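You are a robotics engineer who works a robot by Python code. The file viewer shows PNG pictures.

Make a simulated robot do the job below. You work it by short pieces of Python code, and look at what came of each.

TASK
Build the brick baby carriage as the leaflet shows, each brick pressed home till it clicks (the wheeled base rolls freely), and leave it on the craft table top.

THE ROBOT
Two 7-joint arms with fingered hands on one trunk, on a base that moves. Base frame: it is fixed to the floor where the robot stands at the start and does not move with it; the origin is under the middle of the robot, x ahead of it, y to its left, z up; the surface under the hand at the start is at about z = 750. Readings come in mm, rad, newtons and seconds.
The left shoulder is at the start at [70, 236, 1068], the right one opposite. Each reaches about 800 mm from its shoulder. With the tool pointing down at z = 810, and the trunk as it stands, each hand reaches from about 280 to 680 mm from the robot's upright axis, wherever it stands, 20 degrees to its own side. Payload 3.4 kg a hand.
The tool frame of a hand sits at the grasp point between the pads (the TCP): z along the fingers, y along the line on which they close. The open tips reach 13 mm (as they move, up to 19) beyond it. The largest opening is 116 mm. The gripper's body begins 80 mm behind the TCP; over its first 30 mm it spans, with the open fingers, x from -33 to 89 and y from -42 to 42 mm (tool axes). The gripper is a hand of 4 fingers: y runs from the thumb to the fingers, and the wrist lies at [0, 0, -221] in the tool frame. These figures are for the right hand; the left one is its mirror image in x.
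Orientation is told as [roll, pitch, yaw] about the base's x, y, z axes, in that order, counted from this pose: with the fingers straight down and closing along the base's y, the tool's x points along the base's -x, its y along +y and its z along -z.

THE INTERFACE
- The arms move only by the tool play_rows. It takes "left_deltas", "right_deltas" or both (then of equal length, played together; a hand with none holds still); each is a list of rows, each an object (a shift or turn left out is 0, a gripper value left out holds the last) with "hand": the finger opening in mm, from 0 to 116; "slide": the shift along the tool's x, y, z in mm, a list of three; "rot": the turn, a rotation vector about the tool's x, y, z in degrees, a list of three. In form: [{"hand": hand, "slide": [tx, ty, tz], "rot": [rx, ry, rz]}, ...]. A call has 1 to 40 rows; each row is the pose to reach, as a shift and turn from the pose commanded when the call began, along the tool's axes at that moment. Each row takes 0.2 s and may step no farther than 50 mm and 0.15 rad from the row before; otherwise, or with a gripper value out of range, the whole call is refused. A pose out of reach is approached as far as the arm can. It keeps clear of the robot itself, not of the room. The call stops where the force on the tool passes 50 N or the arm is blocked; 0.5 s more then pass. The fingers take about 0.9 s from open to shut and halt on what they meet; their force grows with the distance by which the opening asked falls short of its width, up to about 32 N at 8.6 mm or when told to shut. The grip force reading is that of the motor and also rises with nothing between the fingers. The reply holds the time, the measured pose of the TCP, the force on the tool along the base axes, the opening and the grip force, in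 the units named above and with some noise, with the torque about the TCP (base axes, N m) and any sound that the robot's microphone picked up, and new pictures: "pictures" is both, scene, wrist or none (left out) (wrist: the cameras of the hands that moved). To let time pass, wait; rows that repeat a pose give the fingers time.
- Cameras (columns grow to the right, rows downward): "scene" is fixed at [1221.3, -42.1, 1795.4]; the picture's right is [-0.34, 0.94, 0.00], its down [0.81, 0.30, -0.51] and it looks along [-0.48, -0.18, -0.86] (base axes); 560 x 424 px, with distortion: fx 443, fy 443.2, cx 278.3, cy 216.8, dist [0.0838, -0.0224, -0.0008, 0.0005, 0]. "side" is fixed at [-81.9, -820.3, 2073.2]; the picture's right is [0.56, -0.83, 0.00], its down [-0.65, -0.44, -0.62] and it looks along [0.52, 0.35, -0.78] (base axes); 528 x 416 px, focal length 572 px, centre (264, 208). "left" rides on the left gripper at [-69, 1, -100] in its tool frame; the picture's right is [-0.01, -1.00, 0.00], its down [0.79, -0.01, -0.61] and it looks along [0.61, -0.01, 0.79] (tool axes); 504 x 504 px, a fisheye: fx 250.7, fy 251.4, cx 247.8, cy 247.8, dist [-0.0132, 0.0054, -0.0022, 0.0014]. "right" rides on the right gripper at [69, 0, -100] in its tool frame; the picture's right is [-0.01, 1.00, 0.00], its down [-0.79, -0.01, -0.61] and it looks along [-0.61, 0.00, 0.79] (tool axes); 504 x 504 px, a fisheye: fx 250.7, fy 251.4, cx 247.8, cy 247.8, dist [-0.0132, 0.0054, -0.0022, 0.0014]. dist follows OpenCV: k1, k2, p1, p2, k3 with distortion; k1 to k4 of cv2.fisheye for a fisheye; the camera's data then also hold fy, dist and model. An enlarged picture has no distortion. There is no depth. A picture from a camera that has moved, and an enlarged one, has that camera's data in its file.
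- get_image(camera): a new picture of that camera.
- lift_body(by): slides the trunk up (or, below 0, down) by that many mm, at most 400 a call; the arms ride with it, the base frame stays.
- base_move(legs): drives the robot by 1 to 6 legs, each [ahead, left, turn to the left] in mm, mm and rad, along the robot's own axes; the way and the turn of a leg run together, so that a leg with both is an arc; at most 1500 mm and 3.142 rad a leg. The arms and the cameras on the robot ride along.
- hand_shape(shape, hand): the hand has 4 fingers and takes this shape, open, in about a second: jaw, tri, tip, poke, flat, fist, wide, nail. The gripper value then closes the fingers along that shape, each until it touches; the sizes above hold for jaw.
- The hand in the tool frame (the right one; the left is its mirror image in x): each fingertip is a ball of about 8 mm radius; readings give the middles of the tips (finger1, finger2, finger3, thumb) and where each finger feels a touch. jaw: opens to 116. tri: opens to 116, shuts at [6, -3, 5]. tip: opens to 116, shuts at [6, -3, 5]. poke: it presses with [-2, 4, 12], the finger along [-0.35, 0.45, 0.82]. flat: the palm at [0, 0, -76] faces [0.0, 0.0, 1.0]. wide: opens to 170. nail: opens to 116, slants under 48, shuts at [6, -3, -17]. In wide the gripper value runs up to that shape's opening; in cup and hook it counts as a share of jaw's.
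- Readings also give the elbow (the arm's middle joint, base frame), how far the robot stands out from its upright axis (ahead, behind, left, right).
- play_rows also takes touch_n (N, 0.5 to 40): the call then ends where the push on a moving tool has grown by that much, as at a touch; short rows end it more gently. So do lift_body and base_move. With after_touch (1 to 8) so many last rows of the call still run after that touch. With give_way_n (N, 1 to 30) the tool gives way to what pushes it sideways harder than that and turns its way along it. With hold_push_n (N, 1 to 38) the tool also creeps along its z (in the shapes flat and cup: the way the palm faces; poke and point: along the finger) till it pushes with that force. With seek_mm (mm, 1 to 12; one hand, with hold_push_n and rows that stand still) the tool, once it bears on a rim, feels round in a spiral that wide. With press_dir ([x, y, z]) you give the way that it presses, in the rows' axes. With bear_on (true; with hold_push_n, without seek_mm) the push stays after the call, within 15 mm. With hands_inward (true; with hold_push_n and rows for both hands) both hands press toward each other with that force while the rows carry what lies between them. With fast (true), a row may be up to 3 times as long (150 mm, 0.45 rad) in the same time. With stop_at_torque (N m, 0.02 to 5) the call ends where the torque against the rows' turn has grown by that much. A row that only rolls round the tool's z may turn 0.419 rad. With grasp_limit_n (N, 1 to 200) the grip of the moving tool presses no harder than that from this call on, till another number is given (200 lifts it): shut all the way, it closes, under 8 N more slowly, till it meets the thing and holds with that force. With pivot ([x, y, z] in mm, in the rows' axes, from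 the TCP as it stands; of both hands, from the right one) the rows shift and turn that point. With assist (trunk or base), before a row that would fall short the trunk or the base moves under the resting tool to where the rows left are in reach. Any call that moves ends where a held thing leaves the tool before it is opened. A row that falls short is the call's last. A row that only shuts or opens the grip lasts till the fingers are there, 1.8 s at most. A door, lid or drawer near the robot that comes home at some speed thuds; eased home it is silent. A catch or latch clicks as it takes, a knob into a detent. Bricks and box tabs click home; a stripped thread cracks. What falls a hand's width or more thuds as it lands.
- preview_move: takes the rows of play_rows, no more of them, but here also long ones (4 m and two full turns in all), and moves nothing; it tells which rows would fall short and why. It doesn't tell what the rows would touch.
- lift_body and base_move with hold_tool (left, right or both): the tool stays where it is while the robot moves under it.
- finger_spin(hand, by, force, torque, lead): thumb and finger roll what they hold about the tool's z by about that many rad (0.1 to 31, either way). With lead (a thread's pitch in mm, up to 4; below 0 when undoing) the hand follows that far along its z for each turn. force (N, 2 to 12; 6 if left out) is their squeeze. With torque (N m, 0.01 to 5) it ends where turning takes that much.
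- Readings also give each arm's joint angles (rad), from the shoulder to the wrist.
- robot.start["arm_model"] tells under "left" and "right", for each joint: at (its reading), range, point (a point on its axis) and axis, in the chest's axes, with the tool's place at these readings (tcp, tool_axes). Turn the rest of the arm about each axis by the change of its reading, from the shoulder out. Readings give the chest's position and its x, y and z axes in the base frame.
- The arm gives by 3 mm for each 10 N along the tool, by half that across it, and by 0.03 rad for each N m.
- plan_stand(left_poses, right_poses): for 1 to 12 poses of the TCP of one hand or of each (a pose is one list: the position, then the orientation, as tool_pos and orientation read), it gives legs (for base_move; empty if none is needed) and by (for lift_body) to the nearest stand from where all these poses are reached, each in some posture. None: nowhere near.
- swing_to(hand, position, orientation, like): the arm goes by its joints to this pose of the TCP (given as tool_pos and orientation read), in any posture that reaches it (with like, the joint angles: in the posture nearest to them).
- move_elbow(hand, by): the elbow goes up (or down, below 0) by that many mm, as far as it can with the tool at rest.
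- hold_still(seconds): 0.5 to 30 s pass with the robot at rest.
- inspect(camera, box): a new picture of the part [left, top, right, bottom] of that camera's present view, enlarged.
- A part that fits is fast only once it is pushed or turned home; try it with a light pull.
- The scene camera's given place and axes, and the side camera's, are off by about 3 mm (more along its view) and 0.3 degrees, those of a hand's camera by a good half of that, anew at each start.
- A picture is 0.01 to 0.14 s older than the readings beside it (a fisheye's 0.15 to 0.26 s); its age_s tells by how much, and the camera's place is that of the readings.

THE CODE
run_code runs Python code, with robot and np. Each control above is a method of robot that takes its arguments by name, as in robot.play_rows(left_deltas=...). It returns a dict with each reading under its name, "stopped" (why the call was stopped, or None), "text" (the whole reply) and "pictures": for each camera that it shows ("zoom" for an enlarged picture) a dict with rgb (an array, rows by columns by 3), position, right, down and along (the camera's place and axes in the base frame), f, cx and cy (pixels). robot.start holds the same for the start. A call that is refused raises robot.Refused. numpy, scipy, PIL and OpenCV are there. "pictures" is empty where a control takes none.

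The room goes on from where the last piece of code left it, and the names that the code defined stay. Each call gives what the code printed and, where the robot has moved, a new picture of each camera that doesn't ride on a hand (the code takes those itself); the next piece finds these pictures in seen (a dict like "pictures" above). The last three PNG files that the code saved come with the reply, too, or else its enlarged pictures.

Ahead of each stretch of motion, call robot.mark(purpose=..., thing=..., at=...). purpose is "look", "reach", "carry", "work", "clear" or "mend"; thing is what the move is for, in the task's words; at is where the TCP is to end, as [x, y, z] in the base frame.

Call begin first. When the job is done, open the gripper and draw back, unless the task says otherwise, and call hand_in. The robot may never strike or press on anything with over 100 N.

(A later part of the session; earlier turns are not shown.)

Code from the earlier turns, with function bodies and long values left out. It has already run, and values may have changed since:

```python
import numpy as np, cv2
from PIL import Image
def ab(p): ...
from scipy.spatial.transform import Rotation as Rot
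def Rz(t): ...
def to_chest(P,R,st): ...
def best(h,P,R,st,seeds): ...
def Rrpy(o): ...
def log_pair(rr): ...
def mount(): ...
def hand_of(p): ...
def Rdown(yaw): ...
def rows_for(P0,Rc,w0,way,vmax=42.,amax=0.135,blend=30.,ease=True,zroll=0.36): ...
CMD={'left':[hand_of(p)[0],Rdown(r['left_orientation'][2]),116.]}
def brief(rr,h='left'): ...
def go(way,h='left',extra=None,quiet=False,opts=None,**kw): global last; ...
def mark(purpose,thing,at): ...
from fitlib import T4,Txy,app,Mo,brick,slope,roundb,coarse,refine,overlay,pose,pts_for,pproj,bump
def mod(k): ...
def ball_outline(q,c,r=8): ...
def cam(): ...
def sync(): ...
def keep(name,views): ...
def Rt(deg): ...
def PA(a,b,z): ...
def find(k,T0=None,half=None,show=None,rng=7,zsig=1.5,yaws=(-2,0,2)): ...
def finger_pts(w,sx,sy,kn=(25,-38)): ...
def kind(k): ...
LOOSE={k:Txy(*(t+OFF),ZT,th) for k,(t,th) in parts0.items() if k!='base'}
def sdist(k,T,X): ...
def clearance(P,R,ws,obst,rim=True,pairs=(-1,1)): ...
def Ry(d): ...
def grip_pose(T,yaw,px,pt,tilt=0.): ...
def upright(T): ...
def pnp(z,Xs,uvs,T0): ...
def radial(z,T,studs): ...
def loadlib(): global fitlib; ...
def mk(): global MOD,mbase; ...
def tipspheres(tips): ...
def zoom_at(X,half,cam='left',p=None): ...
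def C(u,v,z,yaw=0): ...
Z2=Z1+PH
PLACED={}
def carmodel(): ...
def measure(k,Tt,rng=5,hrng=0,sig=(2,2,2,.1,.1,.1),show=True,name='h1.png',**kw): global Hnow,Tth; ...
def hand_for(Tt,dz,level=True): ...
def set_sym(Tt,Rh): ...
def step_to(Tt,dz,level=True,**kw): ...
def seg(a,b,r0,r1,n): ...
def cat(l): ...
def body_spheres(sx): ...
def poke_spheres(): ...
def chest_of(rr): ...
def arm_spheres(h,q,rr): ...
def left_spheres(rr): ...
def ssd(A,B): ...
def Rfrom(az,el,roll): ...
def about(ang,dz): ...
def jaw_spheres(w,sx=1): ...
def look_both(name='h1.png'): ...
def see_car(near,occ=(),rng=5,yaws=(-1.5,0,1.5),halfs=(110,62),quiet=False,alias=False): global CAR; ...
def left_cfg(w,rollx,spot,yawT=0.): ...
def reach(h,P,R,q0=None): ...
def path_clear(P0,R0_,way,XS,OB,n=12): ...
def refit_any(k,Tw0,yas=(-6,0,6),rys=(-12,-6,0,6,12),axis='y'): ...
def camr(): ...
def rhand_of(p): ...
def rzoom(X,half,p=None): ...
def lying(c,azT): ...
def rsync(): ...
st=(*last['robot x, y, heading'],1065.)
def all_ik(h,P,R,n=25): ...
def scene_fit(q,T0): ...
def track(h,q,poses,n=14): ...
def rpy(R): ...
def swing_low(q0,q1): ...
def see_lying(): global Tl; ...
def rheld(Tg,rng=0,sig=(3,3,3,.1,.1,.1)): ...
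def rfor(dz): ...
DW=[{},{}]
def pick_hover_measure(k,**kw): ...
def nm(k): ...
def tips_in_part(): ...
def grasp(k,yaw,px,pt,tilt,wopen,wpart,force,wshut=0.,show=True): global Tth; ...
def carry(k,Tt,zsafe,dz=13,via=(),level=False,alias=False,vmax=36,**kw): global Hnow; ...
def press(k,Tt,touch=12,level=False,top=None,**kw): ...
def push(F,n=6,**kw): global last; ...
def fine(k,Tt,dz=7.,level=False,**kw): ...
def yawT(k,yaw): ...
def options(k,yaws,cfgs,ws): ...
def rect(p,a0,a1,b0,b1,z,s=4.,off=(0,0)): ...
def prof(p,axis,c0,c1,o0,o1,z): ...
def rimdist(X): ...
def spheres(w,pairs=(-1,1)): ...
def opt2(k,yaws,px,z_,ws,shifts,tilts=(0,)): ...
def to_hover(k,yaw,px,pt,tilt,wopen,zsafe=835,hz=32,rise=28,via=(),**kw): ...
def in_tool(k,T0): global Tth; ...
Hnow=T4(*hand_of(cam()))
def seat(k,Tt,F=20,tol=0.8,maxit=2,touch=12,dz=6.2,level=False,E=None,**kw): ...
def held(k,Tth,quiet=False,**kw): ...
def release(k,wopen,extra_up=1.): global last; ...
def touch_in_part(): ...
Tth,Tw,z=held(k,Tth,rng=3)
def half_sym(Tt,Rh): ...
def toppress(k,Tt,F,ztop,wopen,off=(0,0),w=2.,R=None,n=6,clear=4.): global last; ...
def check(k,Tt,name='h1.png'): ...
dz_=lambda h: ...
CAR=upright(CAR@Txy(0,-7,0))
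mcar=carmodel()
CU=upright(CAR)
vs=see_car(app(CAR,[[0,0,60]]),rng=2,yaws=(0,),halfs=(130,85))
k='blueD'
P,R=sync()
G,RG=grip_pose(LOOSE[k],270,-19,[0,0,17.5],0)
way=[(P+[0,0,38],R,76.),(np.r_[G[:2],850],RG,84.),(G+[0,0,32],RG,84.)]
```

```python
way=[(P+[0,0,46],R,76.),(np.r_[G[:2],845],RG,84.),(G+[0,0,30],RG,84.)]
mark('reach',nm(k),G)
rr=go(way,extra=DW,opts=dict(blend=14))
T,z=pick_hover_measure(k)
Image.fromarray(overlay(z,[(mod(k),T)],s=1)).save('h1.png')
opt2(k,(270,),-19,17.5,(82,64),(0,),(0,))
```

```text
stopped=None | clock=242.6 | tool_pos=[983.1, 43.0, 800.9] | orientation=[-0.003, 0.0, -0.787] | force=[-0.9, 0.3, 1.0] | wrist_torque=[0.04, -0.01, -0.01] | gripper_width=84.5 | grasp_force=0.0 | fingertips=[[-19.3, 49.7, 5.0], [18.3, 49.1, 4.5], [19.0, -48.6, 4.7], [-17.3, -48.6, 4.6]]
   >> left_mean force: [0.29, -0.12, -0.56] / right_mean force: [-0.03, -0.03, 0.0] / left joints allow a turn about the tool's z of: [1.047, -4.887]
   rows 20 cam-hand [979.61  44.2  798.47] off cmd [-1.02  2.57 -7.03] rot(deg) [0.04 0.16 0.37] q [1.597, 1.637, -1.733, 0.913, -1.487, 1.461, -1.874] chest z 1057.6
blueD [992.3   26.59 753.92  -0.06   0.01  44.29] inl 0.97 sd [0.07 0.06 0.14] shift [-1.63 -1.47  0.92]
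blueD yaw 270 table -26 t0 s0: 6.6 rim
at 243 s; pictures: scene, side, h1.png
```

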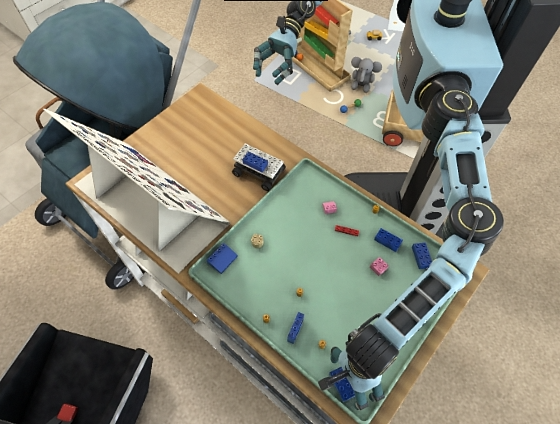

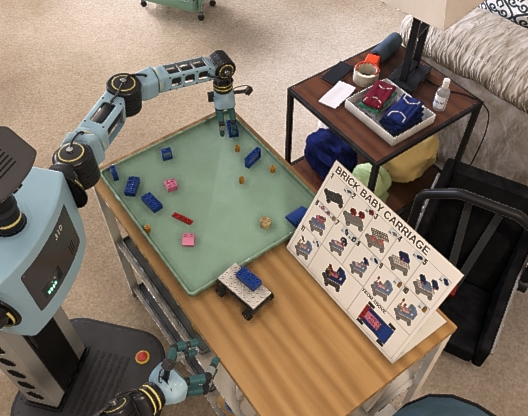

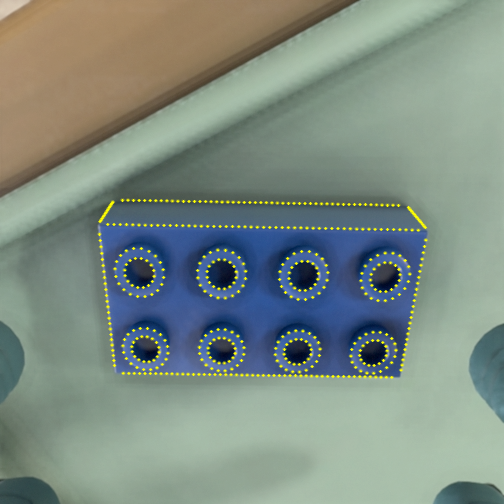

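```python
rr=grasp(k,270,-19,[0,0,17],0,82.,64.,28,wshut=44.)
print(touch_in_part())
```

```text
stopped=None | clock=245.6 | tool_pos=[982.9, 38.3, 777.5] | orientation=[-0.002, 0.001, -0.798] | force=[-0.2, -0.7, 0.4] | wrist_torque=[0.02, 0.0, -0.01] | gripper_width=45.2 | grasp_force=6.3 | fingertips=[[-19.9, 39.5, 4.1], [19.0, 10.7, -0.5], [18.9, -9.6, 0.6], [-19.3, -34.5, 4.2]]
   >> left_mean force: [0.02, -0.16, 0.13] / left_touch: [[-18.8, 34.2, 5.2], -, -, [-19.0, -29.7, 4.2]] / right_mean force: [-0.08, 0.19, -0.08] / left joints allow a turn about the tool's z of: [1.047, -4.887]
   rows 6 cam-hand [981.09  38.3  775.54] off cmd [ 2.05 -1.88 -0.39] rot(deg) [0.03 0.12 0.03] q [1.546, 1.609, -1.784, 0.888, -1.417, 1.389, -1.888] chest z 1057.6
held change in part axes [ 1.24  1.06 -0.25 -0.13  0.7  -0.07] inl 0.97
tips in part [[38.0, -2.0, 18.6], [9.1, 36.9, 22.9], [-11.1, 36.8, 21.6], [-36.0, -1.4, 17.6]]
[[32.8, -0.9, 17.4], None, None, [-31.2, -1.1, 17.7]]
at 246 s; pictures: scene, side, h1.png
```

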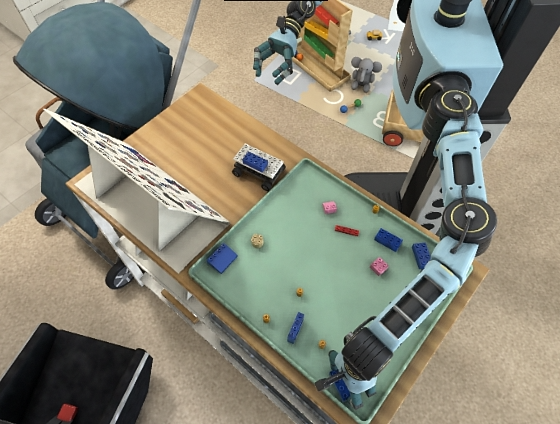

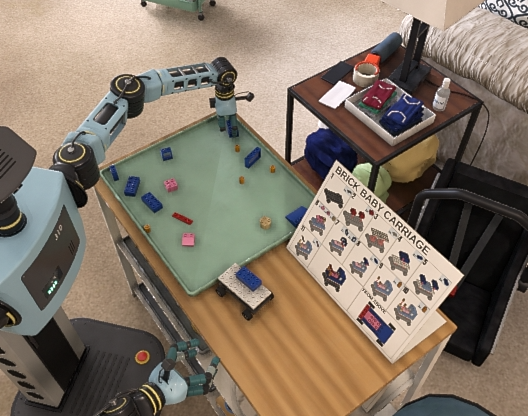

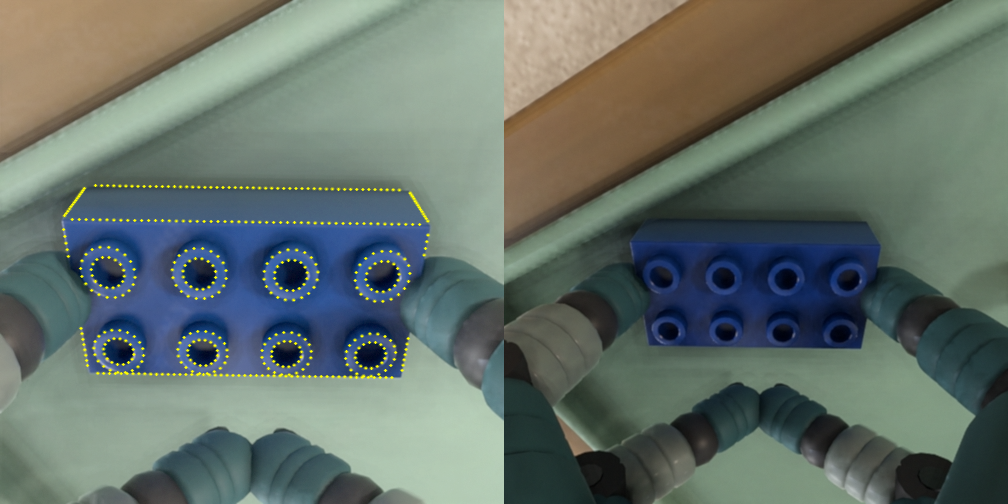

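```python
rr=robot.play_rows(left_deltas=[dict(hand=0.),{}],grasp_limit_n=24); last=rr; CMD['left'][2]=0.; brief(rr)
Tth,Tw,z=held(k,Tth,rng=2); print(pose(Tth),tips_in_part().round(1).tolist(),touch_in_part())
Image.fromarray(overlay(z,[(mod(k),Tw)],s=1)).save('h1.png')
```

```text
stopped=None | clock=246.3 | tool_pos=[982.9, 38.3, 777.5] | orientation=[-0.002, 0.001, -0.798] | force=[0.4, -0.6, -0.1] | wrist_torque=[-0.01, -0.02, 0.01] | gripper_width=43.6 | grasp_force=24.0 | fingertips=[[-19.9, 39.5, 4.1], [19.0, 6.0, -1.6], [18.6, -5.3, -3.3], [-18.5, -33.9, 4.1]]
   >> left_mean force: [-0.08, -0.13, -0.31] / left_touch: [[-18.3, 33.6, 4.9], -, -, [-18.7, -29.8, 4.1]] / right_mean force: [-0.15, 0.29, 0.29] / left joints allow a turn about the tool's z of: [1.047, -4.887]
held change in part axes [ 0.09 -0.   -0.21 -0.01 -0.15  0.03] inl 0.97
[-17.95   1.32  22.46 179.86  -0.55  90.04] [[38.0, -2.0, 18.7], [4.4, 36.9, 24.2], [-6.9, 36.5, 25.8], [-35.4, -0.6, 18.0]] [[32.1, -0.4, 17.9], None, None, [-31.3, -0.8, 18.1]]
at 246 s; pictures: scene, side, h1.png
```

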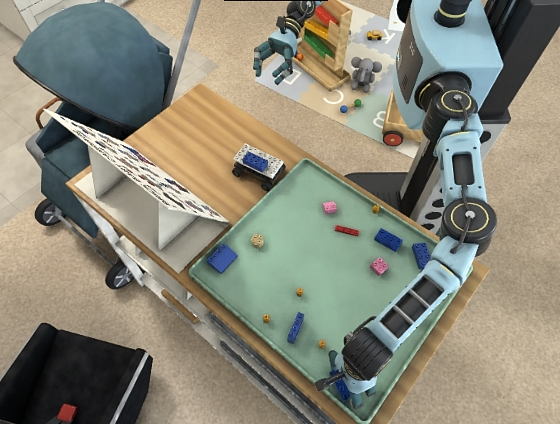

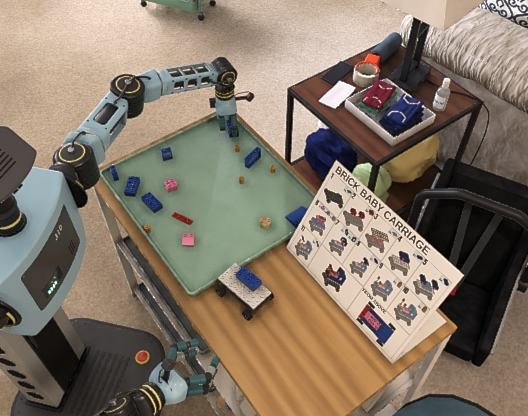

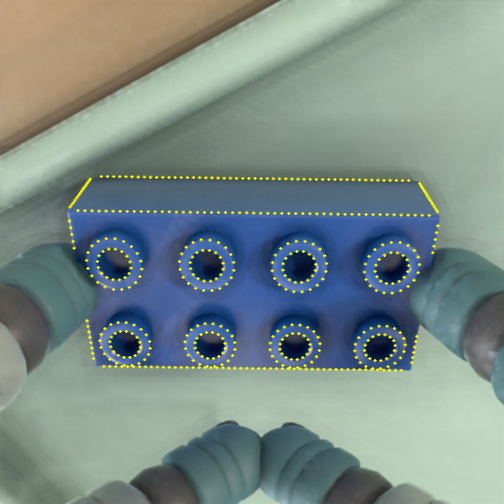

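```python
def gross(show=False):
    out=[]
    for c,h_ in (('side',45),('scene',48)):
        v=zoom_at(app(CAR,[[0,0,55]]),h_,cam=c)
        T1=coarse([v],mcar,upright(CAR),rng=9,yaws=(-2,0,2),zs=(0,))
        T2,inf=refine([v],mcar,T1,Tp=upright(CAR),sig6=(50,50,.5,.003,.003,1)); out.append(overlay(v,[(mcar,T2)],s=1)[:416])
        print(c,'car vs belief',pose(np.linalg.inv(CAR)@T2),'inl',inf['inl'])
    if show: Image.fromarray(np.hstack(out)).save('g.png')
gross(True)
Tt=half_sym(C(64,48,Z2),Rt(10)); print(pose(Tt))
Toff=C(64,55,Z2)@np.linalg.inv(C(64,48,Z2))@Tt
```

```text
side car vs belief [ 1.95 -2.71  0.48 -0.07  0.13  0.24] inl 0.91
scene car vs belief [ 1.   -5.13 -0.38  0.07  0.07  0.06] inl 0.88
[ 0.  16.  57.6  0.   0.   0. ]
at 246 s; pictures: g.png
```

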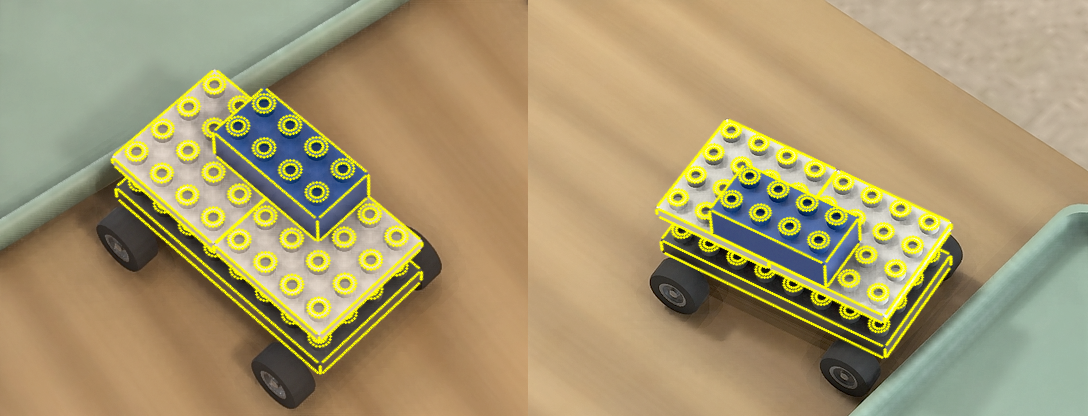

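```python
E=carry(k,Toff,zsafe=852,dz=13,level=True)
E=np.linalg.inv(CAR@Tt)@Hnow@Tth; print(pose(E))
```

```text
stopped=None | clock=251.7 | tool_pos=[472.5, -351.1, 843.0] | orientation=[0.01, 0.004, -0.181] | force=[-0.4, -0.3, -0.4] | wrist_torque=[-0.01, 0.03, -0.02] | gripper_width=43.1 | grasp_force=24.1 | fingertips=[[-19.9, 39.5, 4.1], [19.0, 6.0, -1.6], [19.5, -6.0, -2.2], [-18.5, -33.9, 4.1]]
   >> left_mean force: [-0.12, -0.17, -0.26] / left_touch: [[-19.0, 34.3, 4.8], -, -, [-18.8, -29.9, 4.4]] / right_mean force: [-0.05, -0.03, 0.21] / left joints allow a turn about the tool's z of: [3.491, -2.443]
   rows 23 cam-hand [ 469.67 -351.23  840.45] off cmd [-1.36  3.61 -0.24] rot(deg) [ 0.06 -0.02 -0.35] q [1.597, 0.618, -1.588, 1.691, -1.545, 1.571, 0.538] chest z 1061.6
held change in part axes [-0.1  -0.27 -0.13  0.05  0.33  0.06] inl 0.97
car [ 513.2  -358.93  746.79    0.31    0.22   79.93] moved [ 1.68 -1.47 -0.76] inl [0.91] n 1662 sd [0.1  0.06 0.06]
ERR part vs place (x,y,z,rx,ry,rz) [ 1.08  3.45 13.29 -0.2  -0.02 -0.25]
[ 1.08 10.45 13.29 -0.2  -0.02 -0.25]
at 252 s; pictures: scene, side, h1.png
```

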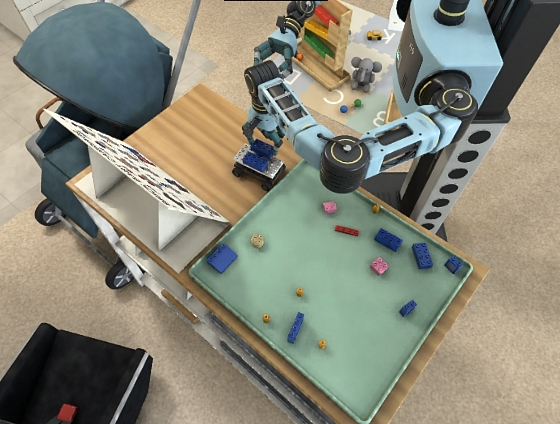

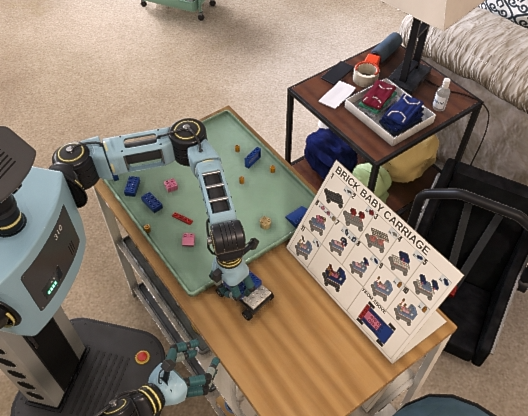

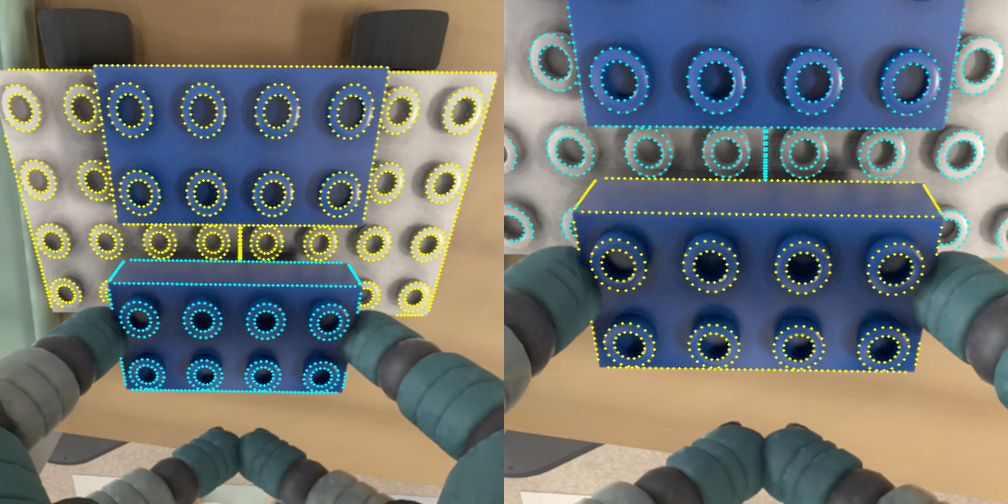

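```python
Tb=C(64,48.3,Z2)@np.linalg.inv(C(64,48,Z2))@Tt
ck=seat(k,Tb,F=30,dz=6.5,level=True)
print(touch_in_part())
```

```text
held change in part axes [-0.01 -0.05  0.02 -0.11  0.04  0.01] inl 0.85
car [ 510.36 -359.88  748.48    0.96    0.22   79.87] moved [-1.44  2.64  1.67] inl [0.83] n 1673 sd [0.05 0.07 0.07]
ERR part vs place (x,y,z,rx,ry,rz) [-0.02 -0.02  7.27 -0.88  0.04 -0.18]
stopped=stopped in row 9 (left hand): the force on the tool changed by as much as was asked; the commanded pose now lies on the row's line, as far along as the tool got | clock=255.3 | tool_pos=[480.4, -354.6, 831.1] | orientation=[0.013, 0.011, -0.175] | force=[-1.2, 0.5, 3.3] | wrist_torque=[0.02, -0.09, 0.0] | gripper_width=43.1 | grasp_force=24.1 | fingertips=[[-19.9, 39.5, 4.1], [19.0, 6.0, -1.6], [19.5, -6.0, -2.2], [-18.5, -33.9, 4.1]]
   >> left_touch: [[-18.1, 34.1, 4.9], -, -, [-19.1, -28.9, 4.3]] / left joints allow a turn about the tool's z of: [3.491, -2.443] / stopped in row 9 (left hand): the force on the tool changed by as much as was asked; the commanded pose now lies on the row's line, as far along as the tool got
   rows 9 cam-hand [ 477.2  -355.48  829.93] off cmd [-0.24 -0.21  5.68] rot(deg) [-0.04 -0.49  0.15] q [1.574, 0.625, -1.593, 1.665, -1.555, 1.552, 0.51] chest z 1061.4
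stopped=None | clock=256.7 | tool_pos=[479.5, -354.4, 826.9] | orientation=[0.007, 0.001, -0.174] | force=[2.7, 0.1, 27.1] | wrist_torque=[0.1, -0.57, -0.07] | gripper_width=43.1 | grasp_force=23.7 | fingertips=[[-19.9, 39.5, 4.1], [19.0, 6.0, -1.6], [19.5, -6.0, -2.2], [-19.2, -32.7, 4.5]]
   >> left_mean force: [2.14, -0.47, 17.17] / left_touch: [[-19.3, 35.1, 5.5], -, -, [-18.9, -28.8, 4.0]] / right_mean force: [0.01, 0.14, 0.09] / left joints allow a turn about the tool's z of: [3.491, -2.443] / heard: click
held change in part axes [ 0.45 -0.48  1.89 -0.6  -0.13 -0.  ] inl 0.83
car [ 511.16 -358.38  747.91    0.44    0.21   79.92] moved [ 1.61 -0.54 -0.55] inl [0.89] n 1496 sd [0.05 0.07 0.07]
ERR part vs place (x,y,z,rx,ry,rz) [-0.04 -0.49 -0.72 -1.26 -0.    0.05]
tips in part [[37.6, -1.4, 17.1], [4.0, 37.4, 22.9], [-8.0, 37.9, 23.3], [-34.6, -0.7, 15.7]] CLICK
[[33.2, -0.8, 15.6], None, None, [-30.7, -0.4, 16.3]]
at 257 s; pictures: scene, side, h1.png
```

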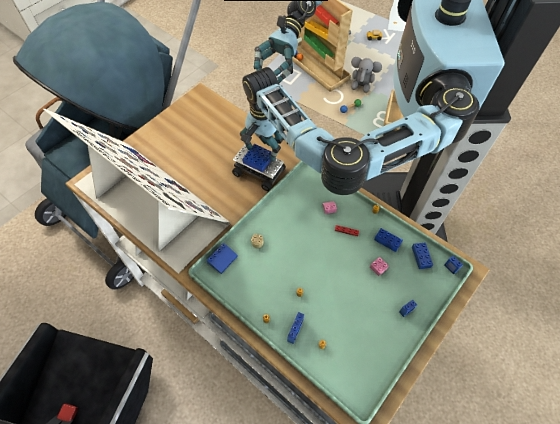

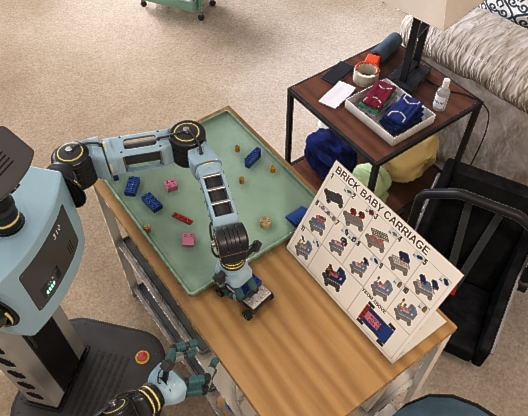

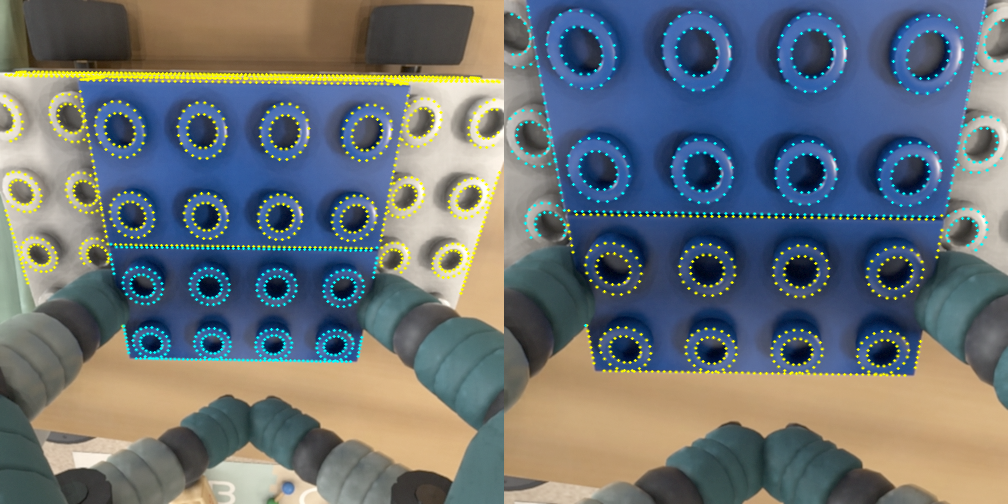

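```python
def trunk_ok(P,R,dzs=(-100,-50,0,50,100,150,200,250),h='left'):
    o=[]
    for d in dzs:
        q,e=reach(h,np.array(P)-[0,0,d],R); o.append(f"{d}:{'ok' if e<1 else round(float(e))}")
    return ' '.join(o)
for kk,yaw,tl in (('blueC',270,0),('blueC',270,20),('blueB',90,0),('blueB',270,0)):
    G,RG=grip_pose(LOOSE[kk],yaw,-19,[0,0,16.5],tl); print(kk,yaw,tl,trunk_ok(G,RG))
for kk in ('blueC','blueB'): opt2(kk,(90,270),-19,16.5,(82,64),(0,),(0,10,20))
```

```text
blueC 270 0 -100:110 -50:105 0:47 50:19 100:ok 150:ok 200:ok 250:24
blueC 270 20 -100:35 -50:32 0:18 50:ok 100:ok 150:ok 200:ok 250:ok
blueB 90 0 -100:53 -50:55 0:43 50:18 100:ok 150:ok 200:37 250:ok
blueB 270 0 -100:96 -50:97 0:83 50:55 100:15 150:ok 200:ok 250:ok
blueC yaw 90 table 138 t0 s0: -5.2 blueB | t10 s0: -3.0 blueB | t20 s0: 2.2 blueB
blueC yaw 270 table -42 t0 s0: -1.7 rim | t10 s0: 5.0 rim | t20 s0: 8.6 win2B
blueB yaw 90 table -174 t0 s0: 10.9 blueC | t10 s0: 9.8 blueC | t20 s0: 8.2 blueC
blueB yaw 270 table 6 t0 s0: 9.4 blueC | t10 s0: 10.7 blueC | t20 s0: 12.1 blueC
at 257 s; pictures: none, as the robot has not moved
```

```python
def trunk(by,purpose='reach',thing='',**kw):
    global last,st
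    P=CMD['left'][0]; mark(purpose,thing,P+[0,0,by]); rr=robot.lift_body(by=by,**kw); last=rr; st=rr
    sync(); rsync(); print('trunk',rr['stopped'],rr['clock'],rr['chest position'],rr['left_force'],[l for l in rr['text'].split('\n') if 'heard' in l]); return rr
print(type(st), st.get('chest position') if isinstance(st,dict) else st)
release(k,80.)
PLACED[k]=C(64,48,Z2); mcar=carmodel(); del LOOSE[k]
print(last['left_fingertips'])
```

```text
<class 'tuple'> (195.8, 57.2, -1.215, 1065.0)
released [0.2, 0.0, 1.3] 82.8 None []
[[-18.6, 49.8, 5.3], [19.5, 46.1, 5.1], [18.4, -45.4, 5.1], [-19.2, -50.8, 5.1]]
at 258 s; pictures: scene, side
```

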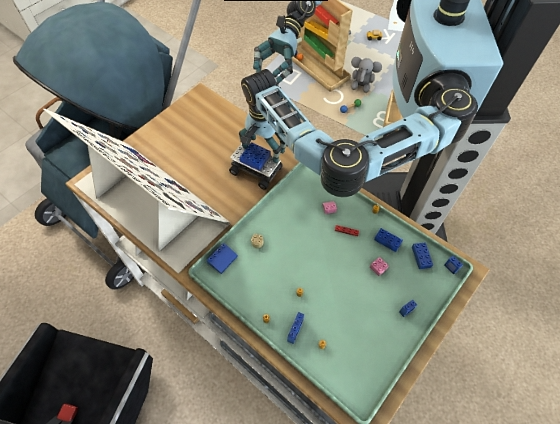

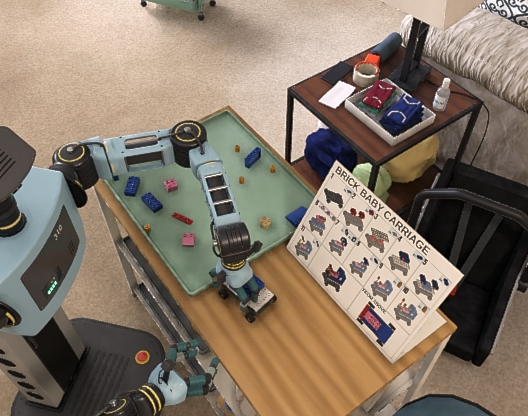

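```python
def trunk(by,purpose='reach',thing='',**kw):
    global last,st
    P=CMD['left'][0]; mark(purpose,thing,P+[0,0,0 if kw.get('hold_tool')=='left' else by]); rr=robot.lift_body(by=by,**kw); last=rr; st=st[:3]+(rr['chest position'][2],)
    sync(); rsync(); print('trunk',rr['stopped'],rr['clock'],rr['chest position'],rr['left_force'],[l for l in rr['text'].split('\n') if 'heard' in l]); return rr
trunk(150,'clear',nm(k))
vs=see_car(app(CAR,[[0,0,70]]),rng=12,halfs=(70,45),alias=True)
Image.fromarray(np.hstack([overlay(v,[(mcar,CAR)],s=1) for v in vs])).save('h1.png')
gross()
for kk,yaw,tl in (('blueC',270,12),('blueB',270,0)):
    P,R=CMD['left'][:2]; G,RG=grip_pose(LOOSE[kk],yaw,-19,[0,0,16.5],tl)
    way=[(np.r_[G[:2],860],RG,82.),(G,RG,82.)]
    print(kk,robot.preview_move(left_deltas=rows_for(*CMD['left'],way,blend=14))['text'].split('\n')[0])
```

```text
trunk None 260.9 [195.8, 53.8, 1213.6] [0.7, 0.3, 0.6] []
car [ 510.36 -369.06  748.15   -0.05    0.16   79.98] moved [-10.65  -1.08   0.21] inl [0.88, 0.88, 0.63] n 3947 sd [0.04 0.07 0.08]
side car vs belief [ 2.05 -2.41  0.11 -0.46 -0.12  0.26] inl 0.91
scene car vs belief [ 1.34 -5.24 -0.7  -0.44 -0.2   0.03] inl 0.85
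blueC left hand would fall short: row 8, 9, 10, 11, 12, 13, 14, 15, 16 (row 8: joint 4 at its end (1 is at the shoulder); short by 20.0 mm and 0.035 rad; another posture of the arm reaches the last pose; with assist the robot looks for a place from which the rows are in reach)
blueB left hand would fall short: row 8, 9, 10, 11, 12, 13, 14 (row 8: joint 4 at its end (1 is at the shoulder); short by 42.0 mm and 0.017 rad; another posture of the arm reaches the last pose; with assist the robot looks for a place from which the rows are in reach)
at 261 s; pictures: scene, side, h1.png
```

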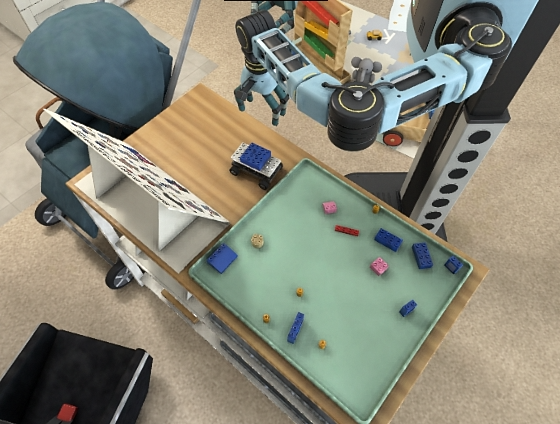

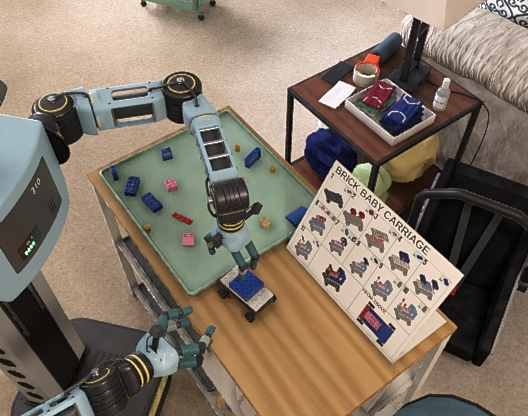

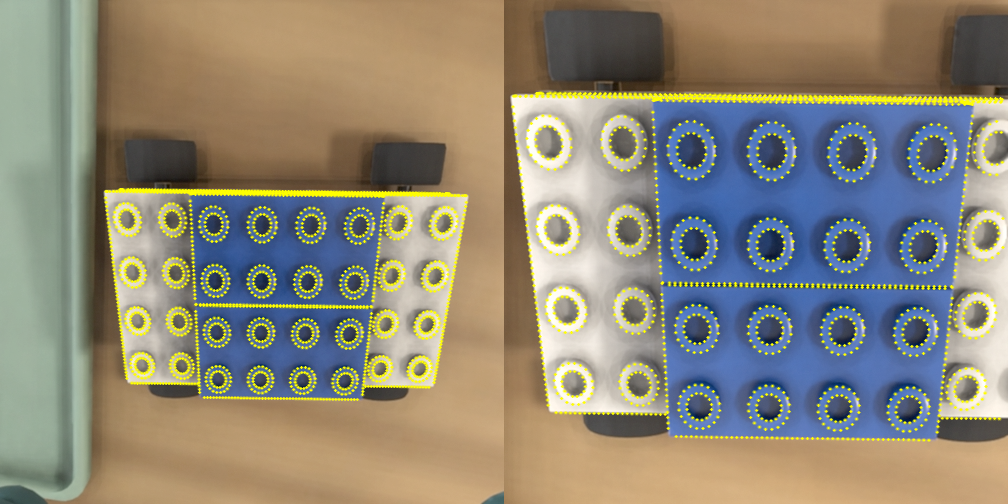

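```python
def prev(way,h='left',**o):
    return robot.preview_move(**{h+'_deltas':rows_for(*CMD[h],way,**o)})['text'].split('\n')[0]
for kk,yaw,tl in (('blueC',270,12),('blueC',270,20),('blueB',270,0),('blueB',270,15)):
    G,RG=grip_pose(LOOSE[kk],yaw,-19,[0,0,16.5],tl)
    for d in (0,50,100):
        way=[(PA(640,120,845-d),Rt(0),82.),(G+[0,0,38-d],RG,82.),(G-[0,0,d],RG,82.)]
        print(kk,tl,d,prev(way,blend=14)[:150])
```

```text
blueC 12 0 every row is in reach
blueC 12 50 every row is in reach
blueC 12 100 every row is in reach
blueC 20 0 every row is in reach
blueC 20 50 every row is in reach
blueC 20 100 every row is in reach
blueB 0 0 every row is in reach
blueB 0 50 every row is in reach
blueB 0 100 every row is in reach
blueB 15 0 every row is in reach
blueB 15 50 every row is in reach
blueB 15 100 every row is in reach
at 261 s; pictures: scene, side
```

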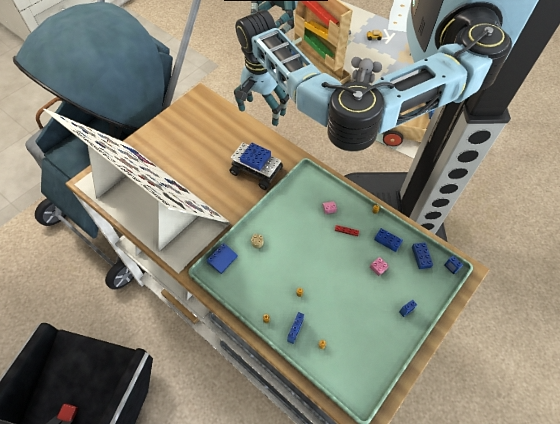

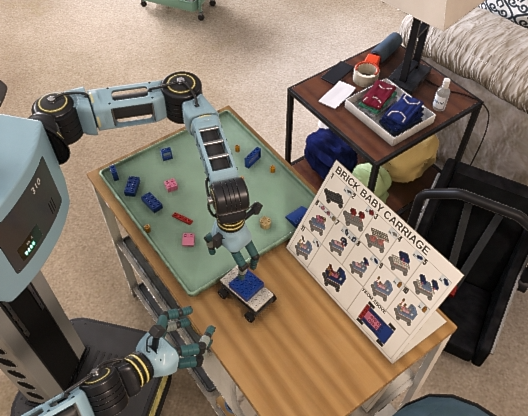

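```python
k='blueC'; tl=14
G,RG=grip_pose(LOOSE[k],270,-19,[0,0,16.5],tl)
P,R=CMD['left'][:2]
Rm=Rot.from_matrix(R)*Rot.from_rotvec(0.6*Rot.from_matrix(R.T@RG).as_rotvec())
way=[(PA(625,130,862),Rm.as_matrix(),82.),(G+[0,0,42],RG,82.),(G+[0,0,30],RG,82.)]
t=prev(way,blend=14); print(t)
if t.startswith('every'):
    mark('reach',nm(k),G); rr=go(way,extra=DW,opts=dict(blend=14))
    T,z=pick_hover_measure(k)
    Image.fromarray(np.hstack([overlay(z,[(mod(k),T)],s=1),cam()['rgb']])).save('h1.png')
    opt2(k,(270,),-19,16.5,(82,64,40,20),(0,),(tl,))
```

```text
every row is in reach
stopped=None | clock=265.2 | tool_pos=[616.1, 149.7, 809.0] | orientation=[0.001, 0.241, -1.082] | force=[-0.7, -0.2, -0.1] | wrist_torque=[0.01, -0.01, 0.03] | gripper_width=81.4 | grasp_force=0.1 | fingertips=[[-19.7, 48.8, 4.7], [18.9, 49.3, 5.3], [19.6, -49.3, 5.0], [-19.3, -48.9, 4.3]]
   >> left_mean force: [0.2, -0.09, 0.01] / right_mean force: [-0.16, -0.19, 0.0] / left joints allow a turn about the tool's z of: [1.92, -4.363]
   rows 17 cam-hand [614.48 151.58 809.73] off cmd [-1.55  1.91  0.78] rot(deg) [ 0.02 -0.22  0.1 ] q [1.044, 2.22, -2.129, 2.358, -2.032, 0.901, -1.203] chest z 1210.5
blueC [623.84 134.18 754.56   0.05   0.04  27.39] inl 0.93 sd [0.07 0.08 0.13] shift [-0.23 -0.25  1.56]
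blueC yaw 270 table -42 t14 s0: 3.9 win2B
at 265 s; pictures: scene, side, h1.png
```

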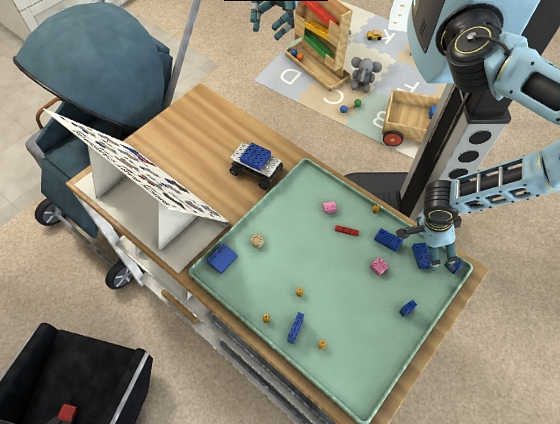

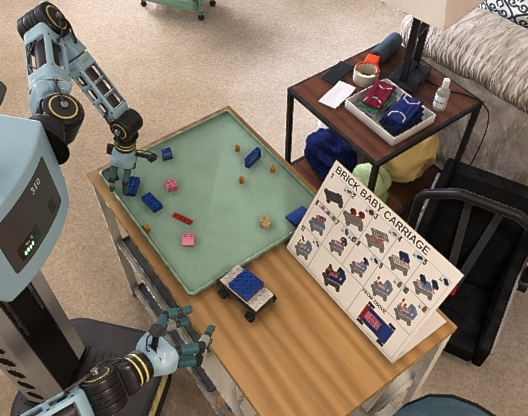

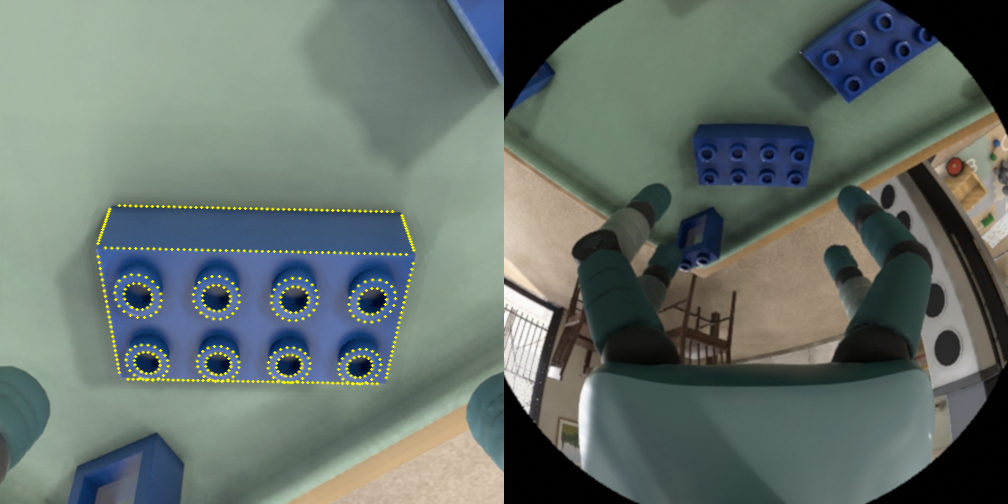

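```python
Tw2,z2=find('win2B',T0=LOOSE['win2B'],zsig=2,rng=6,yaws=(-6,-3,0,3,6)); LOOSE['win2B']=upright(Tw2)
Image.fromarray(overlay(z2,[(mod('win2B'),Tw2)],s=1)).save('h1.png')
ob={n:T_ for n,T_ in LOOSE.items() if n!=k}
for tl_ in (14,20,26):
  for sh in (0,3):
    G,RG=grip_pose(LOOSE[k],270,-19,[0,-sh,16.5],tl_)
    print(tl_,sh,[(w,clearance(G,RG,(w,),ob)) for w in (82,64,45,25,0)])
```

```text
win2B [628.38 209.78 753.62  -0.06   0.17  56.16] inl 0.96 sd [0.08 0.29 0.25] shift [-0.33  1.22  0.62]
14 0 [(82, (np.float64(9.8), 'rim')), (64, (np.float64(9.2), 'rim')), (45, (np.float64(5.6), 'win2B')), (25, (np.float64(6.8), 'win2B')), (0, (np.float64(9.4), 'win2B'))]
14 3 [(82, (np.float64(9.5), 'rim')), (64, (np.float64(9.2), 'rim')), (45, (np.float64(8.6), 'win2B')), (25, (np.float64(9.8), 'win2B')), (0, (np.float64(12.1), 'win2B'))]
20 0 [(82, (np.float64(12.5), 'rim')), (64, (np.float64(10.3), 'win2B')), (45, (np.float64(6.7), 'win2B')), (25, (np.float64(8.5), 'win2B')), (0, (np.float64(12.6), 'win2B'))]
20 3 [(82, (np.float64(13.3), 'rim')), (64, (np.float64(12.9), 'win2B')), (45, (np.float64(9.7), 'win2B')), (25, (np.float64(11.4), 'win2B')), (0, (np.float64(15.1), 'win2B'))]
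26 0 [(82, (np.float64(12.3), 'rim')), (64, (np.float64(11.6), 'win2B')), (45, (np.float64(8.3), 'win2B')), (25, (np.float64(10.1), 'win2B')), (0, (np.float64(15.3), 'win2B'))]
26 3 [(82, (np.float64(14.3), 'rim')), (64, (np.float64(14.3), 'win2B')), (45, (np.float64(11.3), 'win2B')), (25, (np.float64(12.8), 'win2B')), (0, (np.float64(17.9), 'win2B'))]
at 265 s; pictures: h1.png
```

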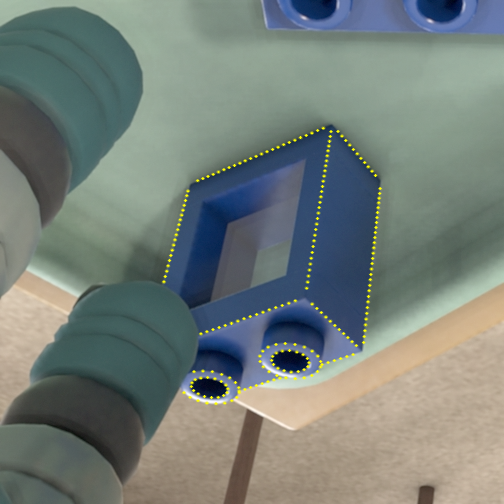

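```python
def grasp(k,yaw,px,pt,tilt,wopen,wpart,force,wshut=0.,show=True,dwell=1):
    global Tth
    T=LOOSE[k]; G,RG=grip_pose(T,yaw,px,pt,tilt); P=CMD['left'][0]
    mark('reach',nm(k),G)
    h_=min(16,max(4,(P[2]-G[2])*0.55))
    rr=go([(G+[0,0,h_],RG,wopen),(G,RG,wopen)],extra=[dict(hand=wopen),dict(hand=wpart+3.),dict(hand=wshut)]+[dict(hand=wshut)]*dwell,opts=dict(vmax=14,blend=6),grasp_limit_n=force)
    Tg=np.linalg.inv(T4(G,RG))@T
    Tth,Tw,z=held(k,Tg,rng=3); print('tips in part',tips_in_part().round(1).tolist(),'touch',touch_in_part())
    if show: Image.fromarray(np.hstack([overlay(z,[(mod(k),Tw)],s=1),zoom_at(Tw[:3,3]+[0,0,12],135)['rgb']])).save('h1.png')
    return rr
rr=grasp(k,270,-19,[0,-1.5,16.5],tl,82.,64.,24)
```

```text
stopped=None | clock=268.2 | tool_pos=[619.9, 147.8, 780.8] | orientation=[-0.006, 0.246, -1.093] | force=[0.4, -0.5, 1.2] | wrist_torque=[-0.02, -0.02, 0.0] | gripper_width=52.7 | grasp_force=0.0 | fingertips=[[-19.9, 41.6, 4.8], [18.6, 26.1, 4.9], [19.5, -26.6, 5.0], [-19.2, -37.1, 4.1]]
   >> left_mean force: [-0.12, -0.04, -0.2] / right_mean force: [-0.19, 0.01, -0.21] / left joints allow a turn about the tool's z of: [1.92, -4.363]
   rows 8 cam-hand [617.87 148.32 779.18] off cmd [ 1.27  0.18 -1.33] rot(deg) [-0.06  0.26  0.08] q [1.066, 2.093, -2.206, 2.262, -2.059, 0.833, -1.152] chest z 1210.5
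held change in part axes [ 1.39  0.62  0.69 -0.04 -0.16  0.04] inl 0.95
tips in part [[40.3, -3.1, 15.7], [24.8, 34.3, 25.0], [-27.9, 35.2, 25.2], [-38.4, -2.5, 16.7]] touch []
at 268 s; pictures: scene, side, h1.png
```

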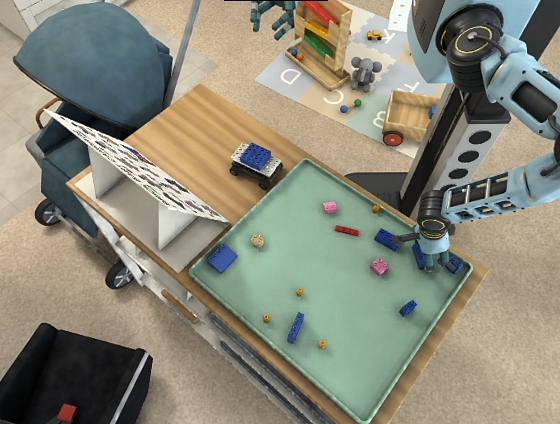

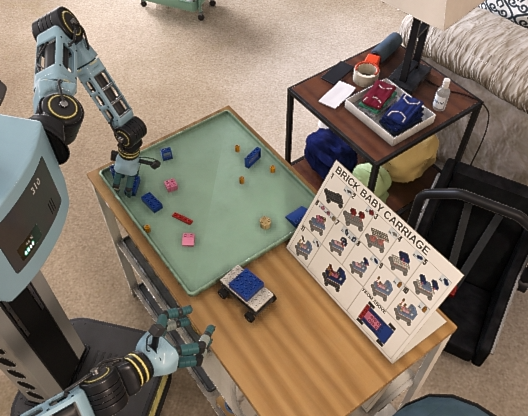

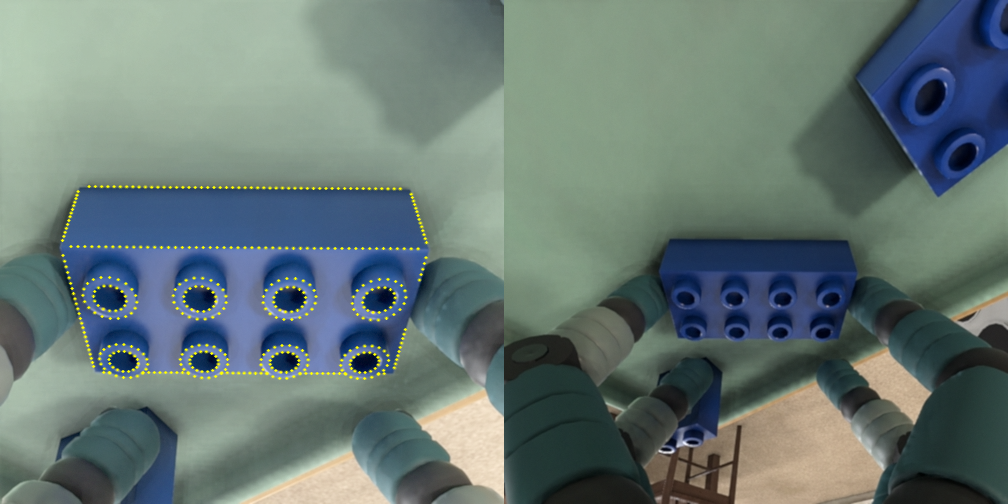

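```python
r_=robot.get_image(camera='left'); print(r_['text'][:900])
```

```text
taken
at 268 s; pictures: none, as the robot has not moved
```

```python
rr=robot.play_rows(left_deltas=[dict(hand=0.),{}]); last=rr; brief(rr)
Tth,Tw,z=held(k,Tth,rng=2); print(pose(Tth),tips_in_part().round(1).tolist(),touch_in_part())
Image.fromarray(np.hstack([overlay(z,[(mod(k),Tw)],s=1),zoom_at(Tw[:3,3]+[0,0,12],135)['rgb']])).save('h1.png')
```

```text
stopped=None | clock=269.3 | tool_pos=[619.9, 147.8, 780.8] | orientation=[-0.006, 0.246, -1.093] | force=[0.2, 0.8, 0.3] | wrist_torque=[0.01, -0.02, 0.0] | gripper_width=41.8 | grasp_force=0.1 | fingertips=[[-19.9, 41.6, 4.8], [19.6, 10.9, 5.4], [19.1, -8.8, 5.7], [-19.2, -37.1, 4.1]]
   >> left_mean force: [-0.06, -0.09, -0.03] / right_mean force: [-0.03, 0.08, -0.06] / left joints allow a turn about the tool's z of: [1.92, -4.363]
held change in part axes [ 0.32 -0.01  0.02 -0.02  0.03  0.11] inl 0.95
[-20.77   1.71  20.83 165.95   0.1   89.82] [[39.9, -3.2, 15.7], [9.3, 35.4, 24.7], [-10.4, 35.0, 24.4], [-38.8, -2.4, 16.7]] []
at 269 s; pictures: scene, side, h1.png
```

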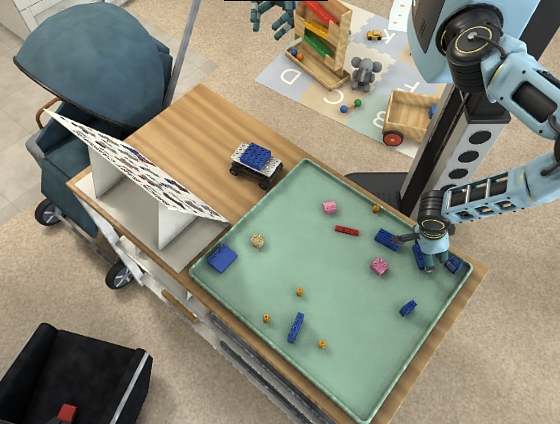

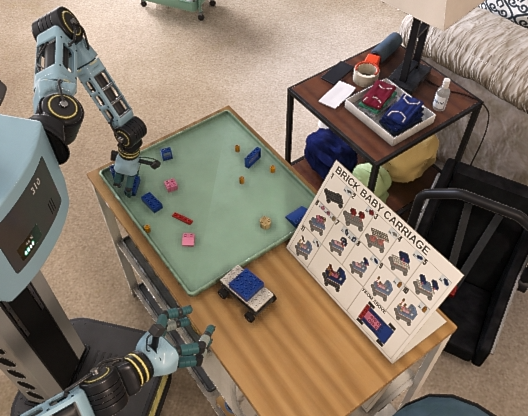

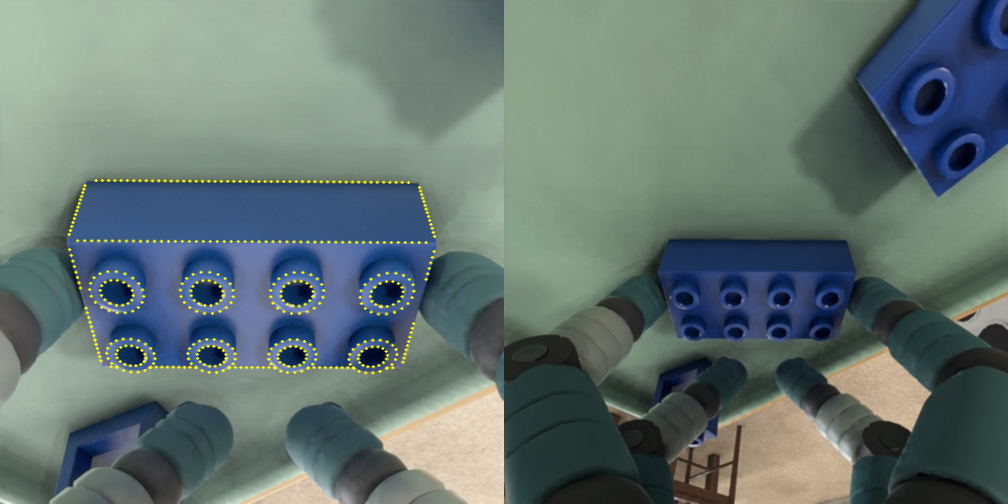

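```python
def firm(F,nmax=4,n=3):
    global last
    for i in range(nmax):
        if last['left_grasp_force']>=0.85*F: break
        last=robot.play_rows(left_deltas=[{}]*n)
    print('grip',last['left_grasp_force'],last['left_gripper_width'],last['left_fingertips'],last['clock'])
firm(24,n=4)
Tth,Tw,z=held(k,Tth,rng=2); print(pose(Tth),tips_in_part().round(1).tolist(),touch_in_part())
Image.fromarray(np.hstack([overlay(z,[(mod(k),Tw)],s=1),zoom_at(Tw[:3,3]+[0,0,12],135)['rgb']])).save('h1.png')
gross()
```

```text
grip 24.0 34.9 [[-18.5, 39.8, 5.8], [19.5, 6.5, 4.1], [18.6, -2.8, 4.4], [-18.3, -32.6, 4.2]] 270.3
held change in part axes [ 0.35 -0.2   0.31 -0.35  0.04 -0.01] inl 0.96
[-20.88   2.05  20.47 165.6    0.05  89.84] [[37.8, -1.4, 14.7], [4.6, 35.0, 25.9], [-4.7, 34.3, 25.4], [-34.6, -1.5, 16.5]] [[32.8, -2.5, 15.4], None, None, [-31.7, -2.0, 16.4]]
side car vs belief [ 2.02 -2.43  0.2  -0.52 -0.12  0.24] inl 0.91
scene car vs belief [ 1.35 -5.23 -0.69 -0.44 -0.2   0.03] inl 0.86
at 270 s; pictures: scene, side, h1.png
```

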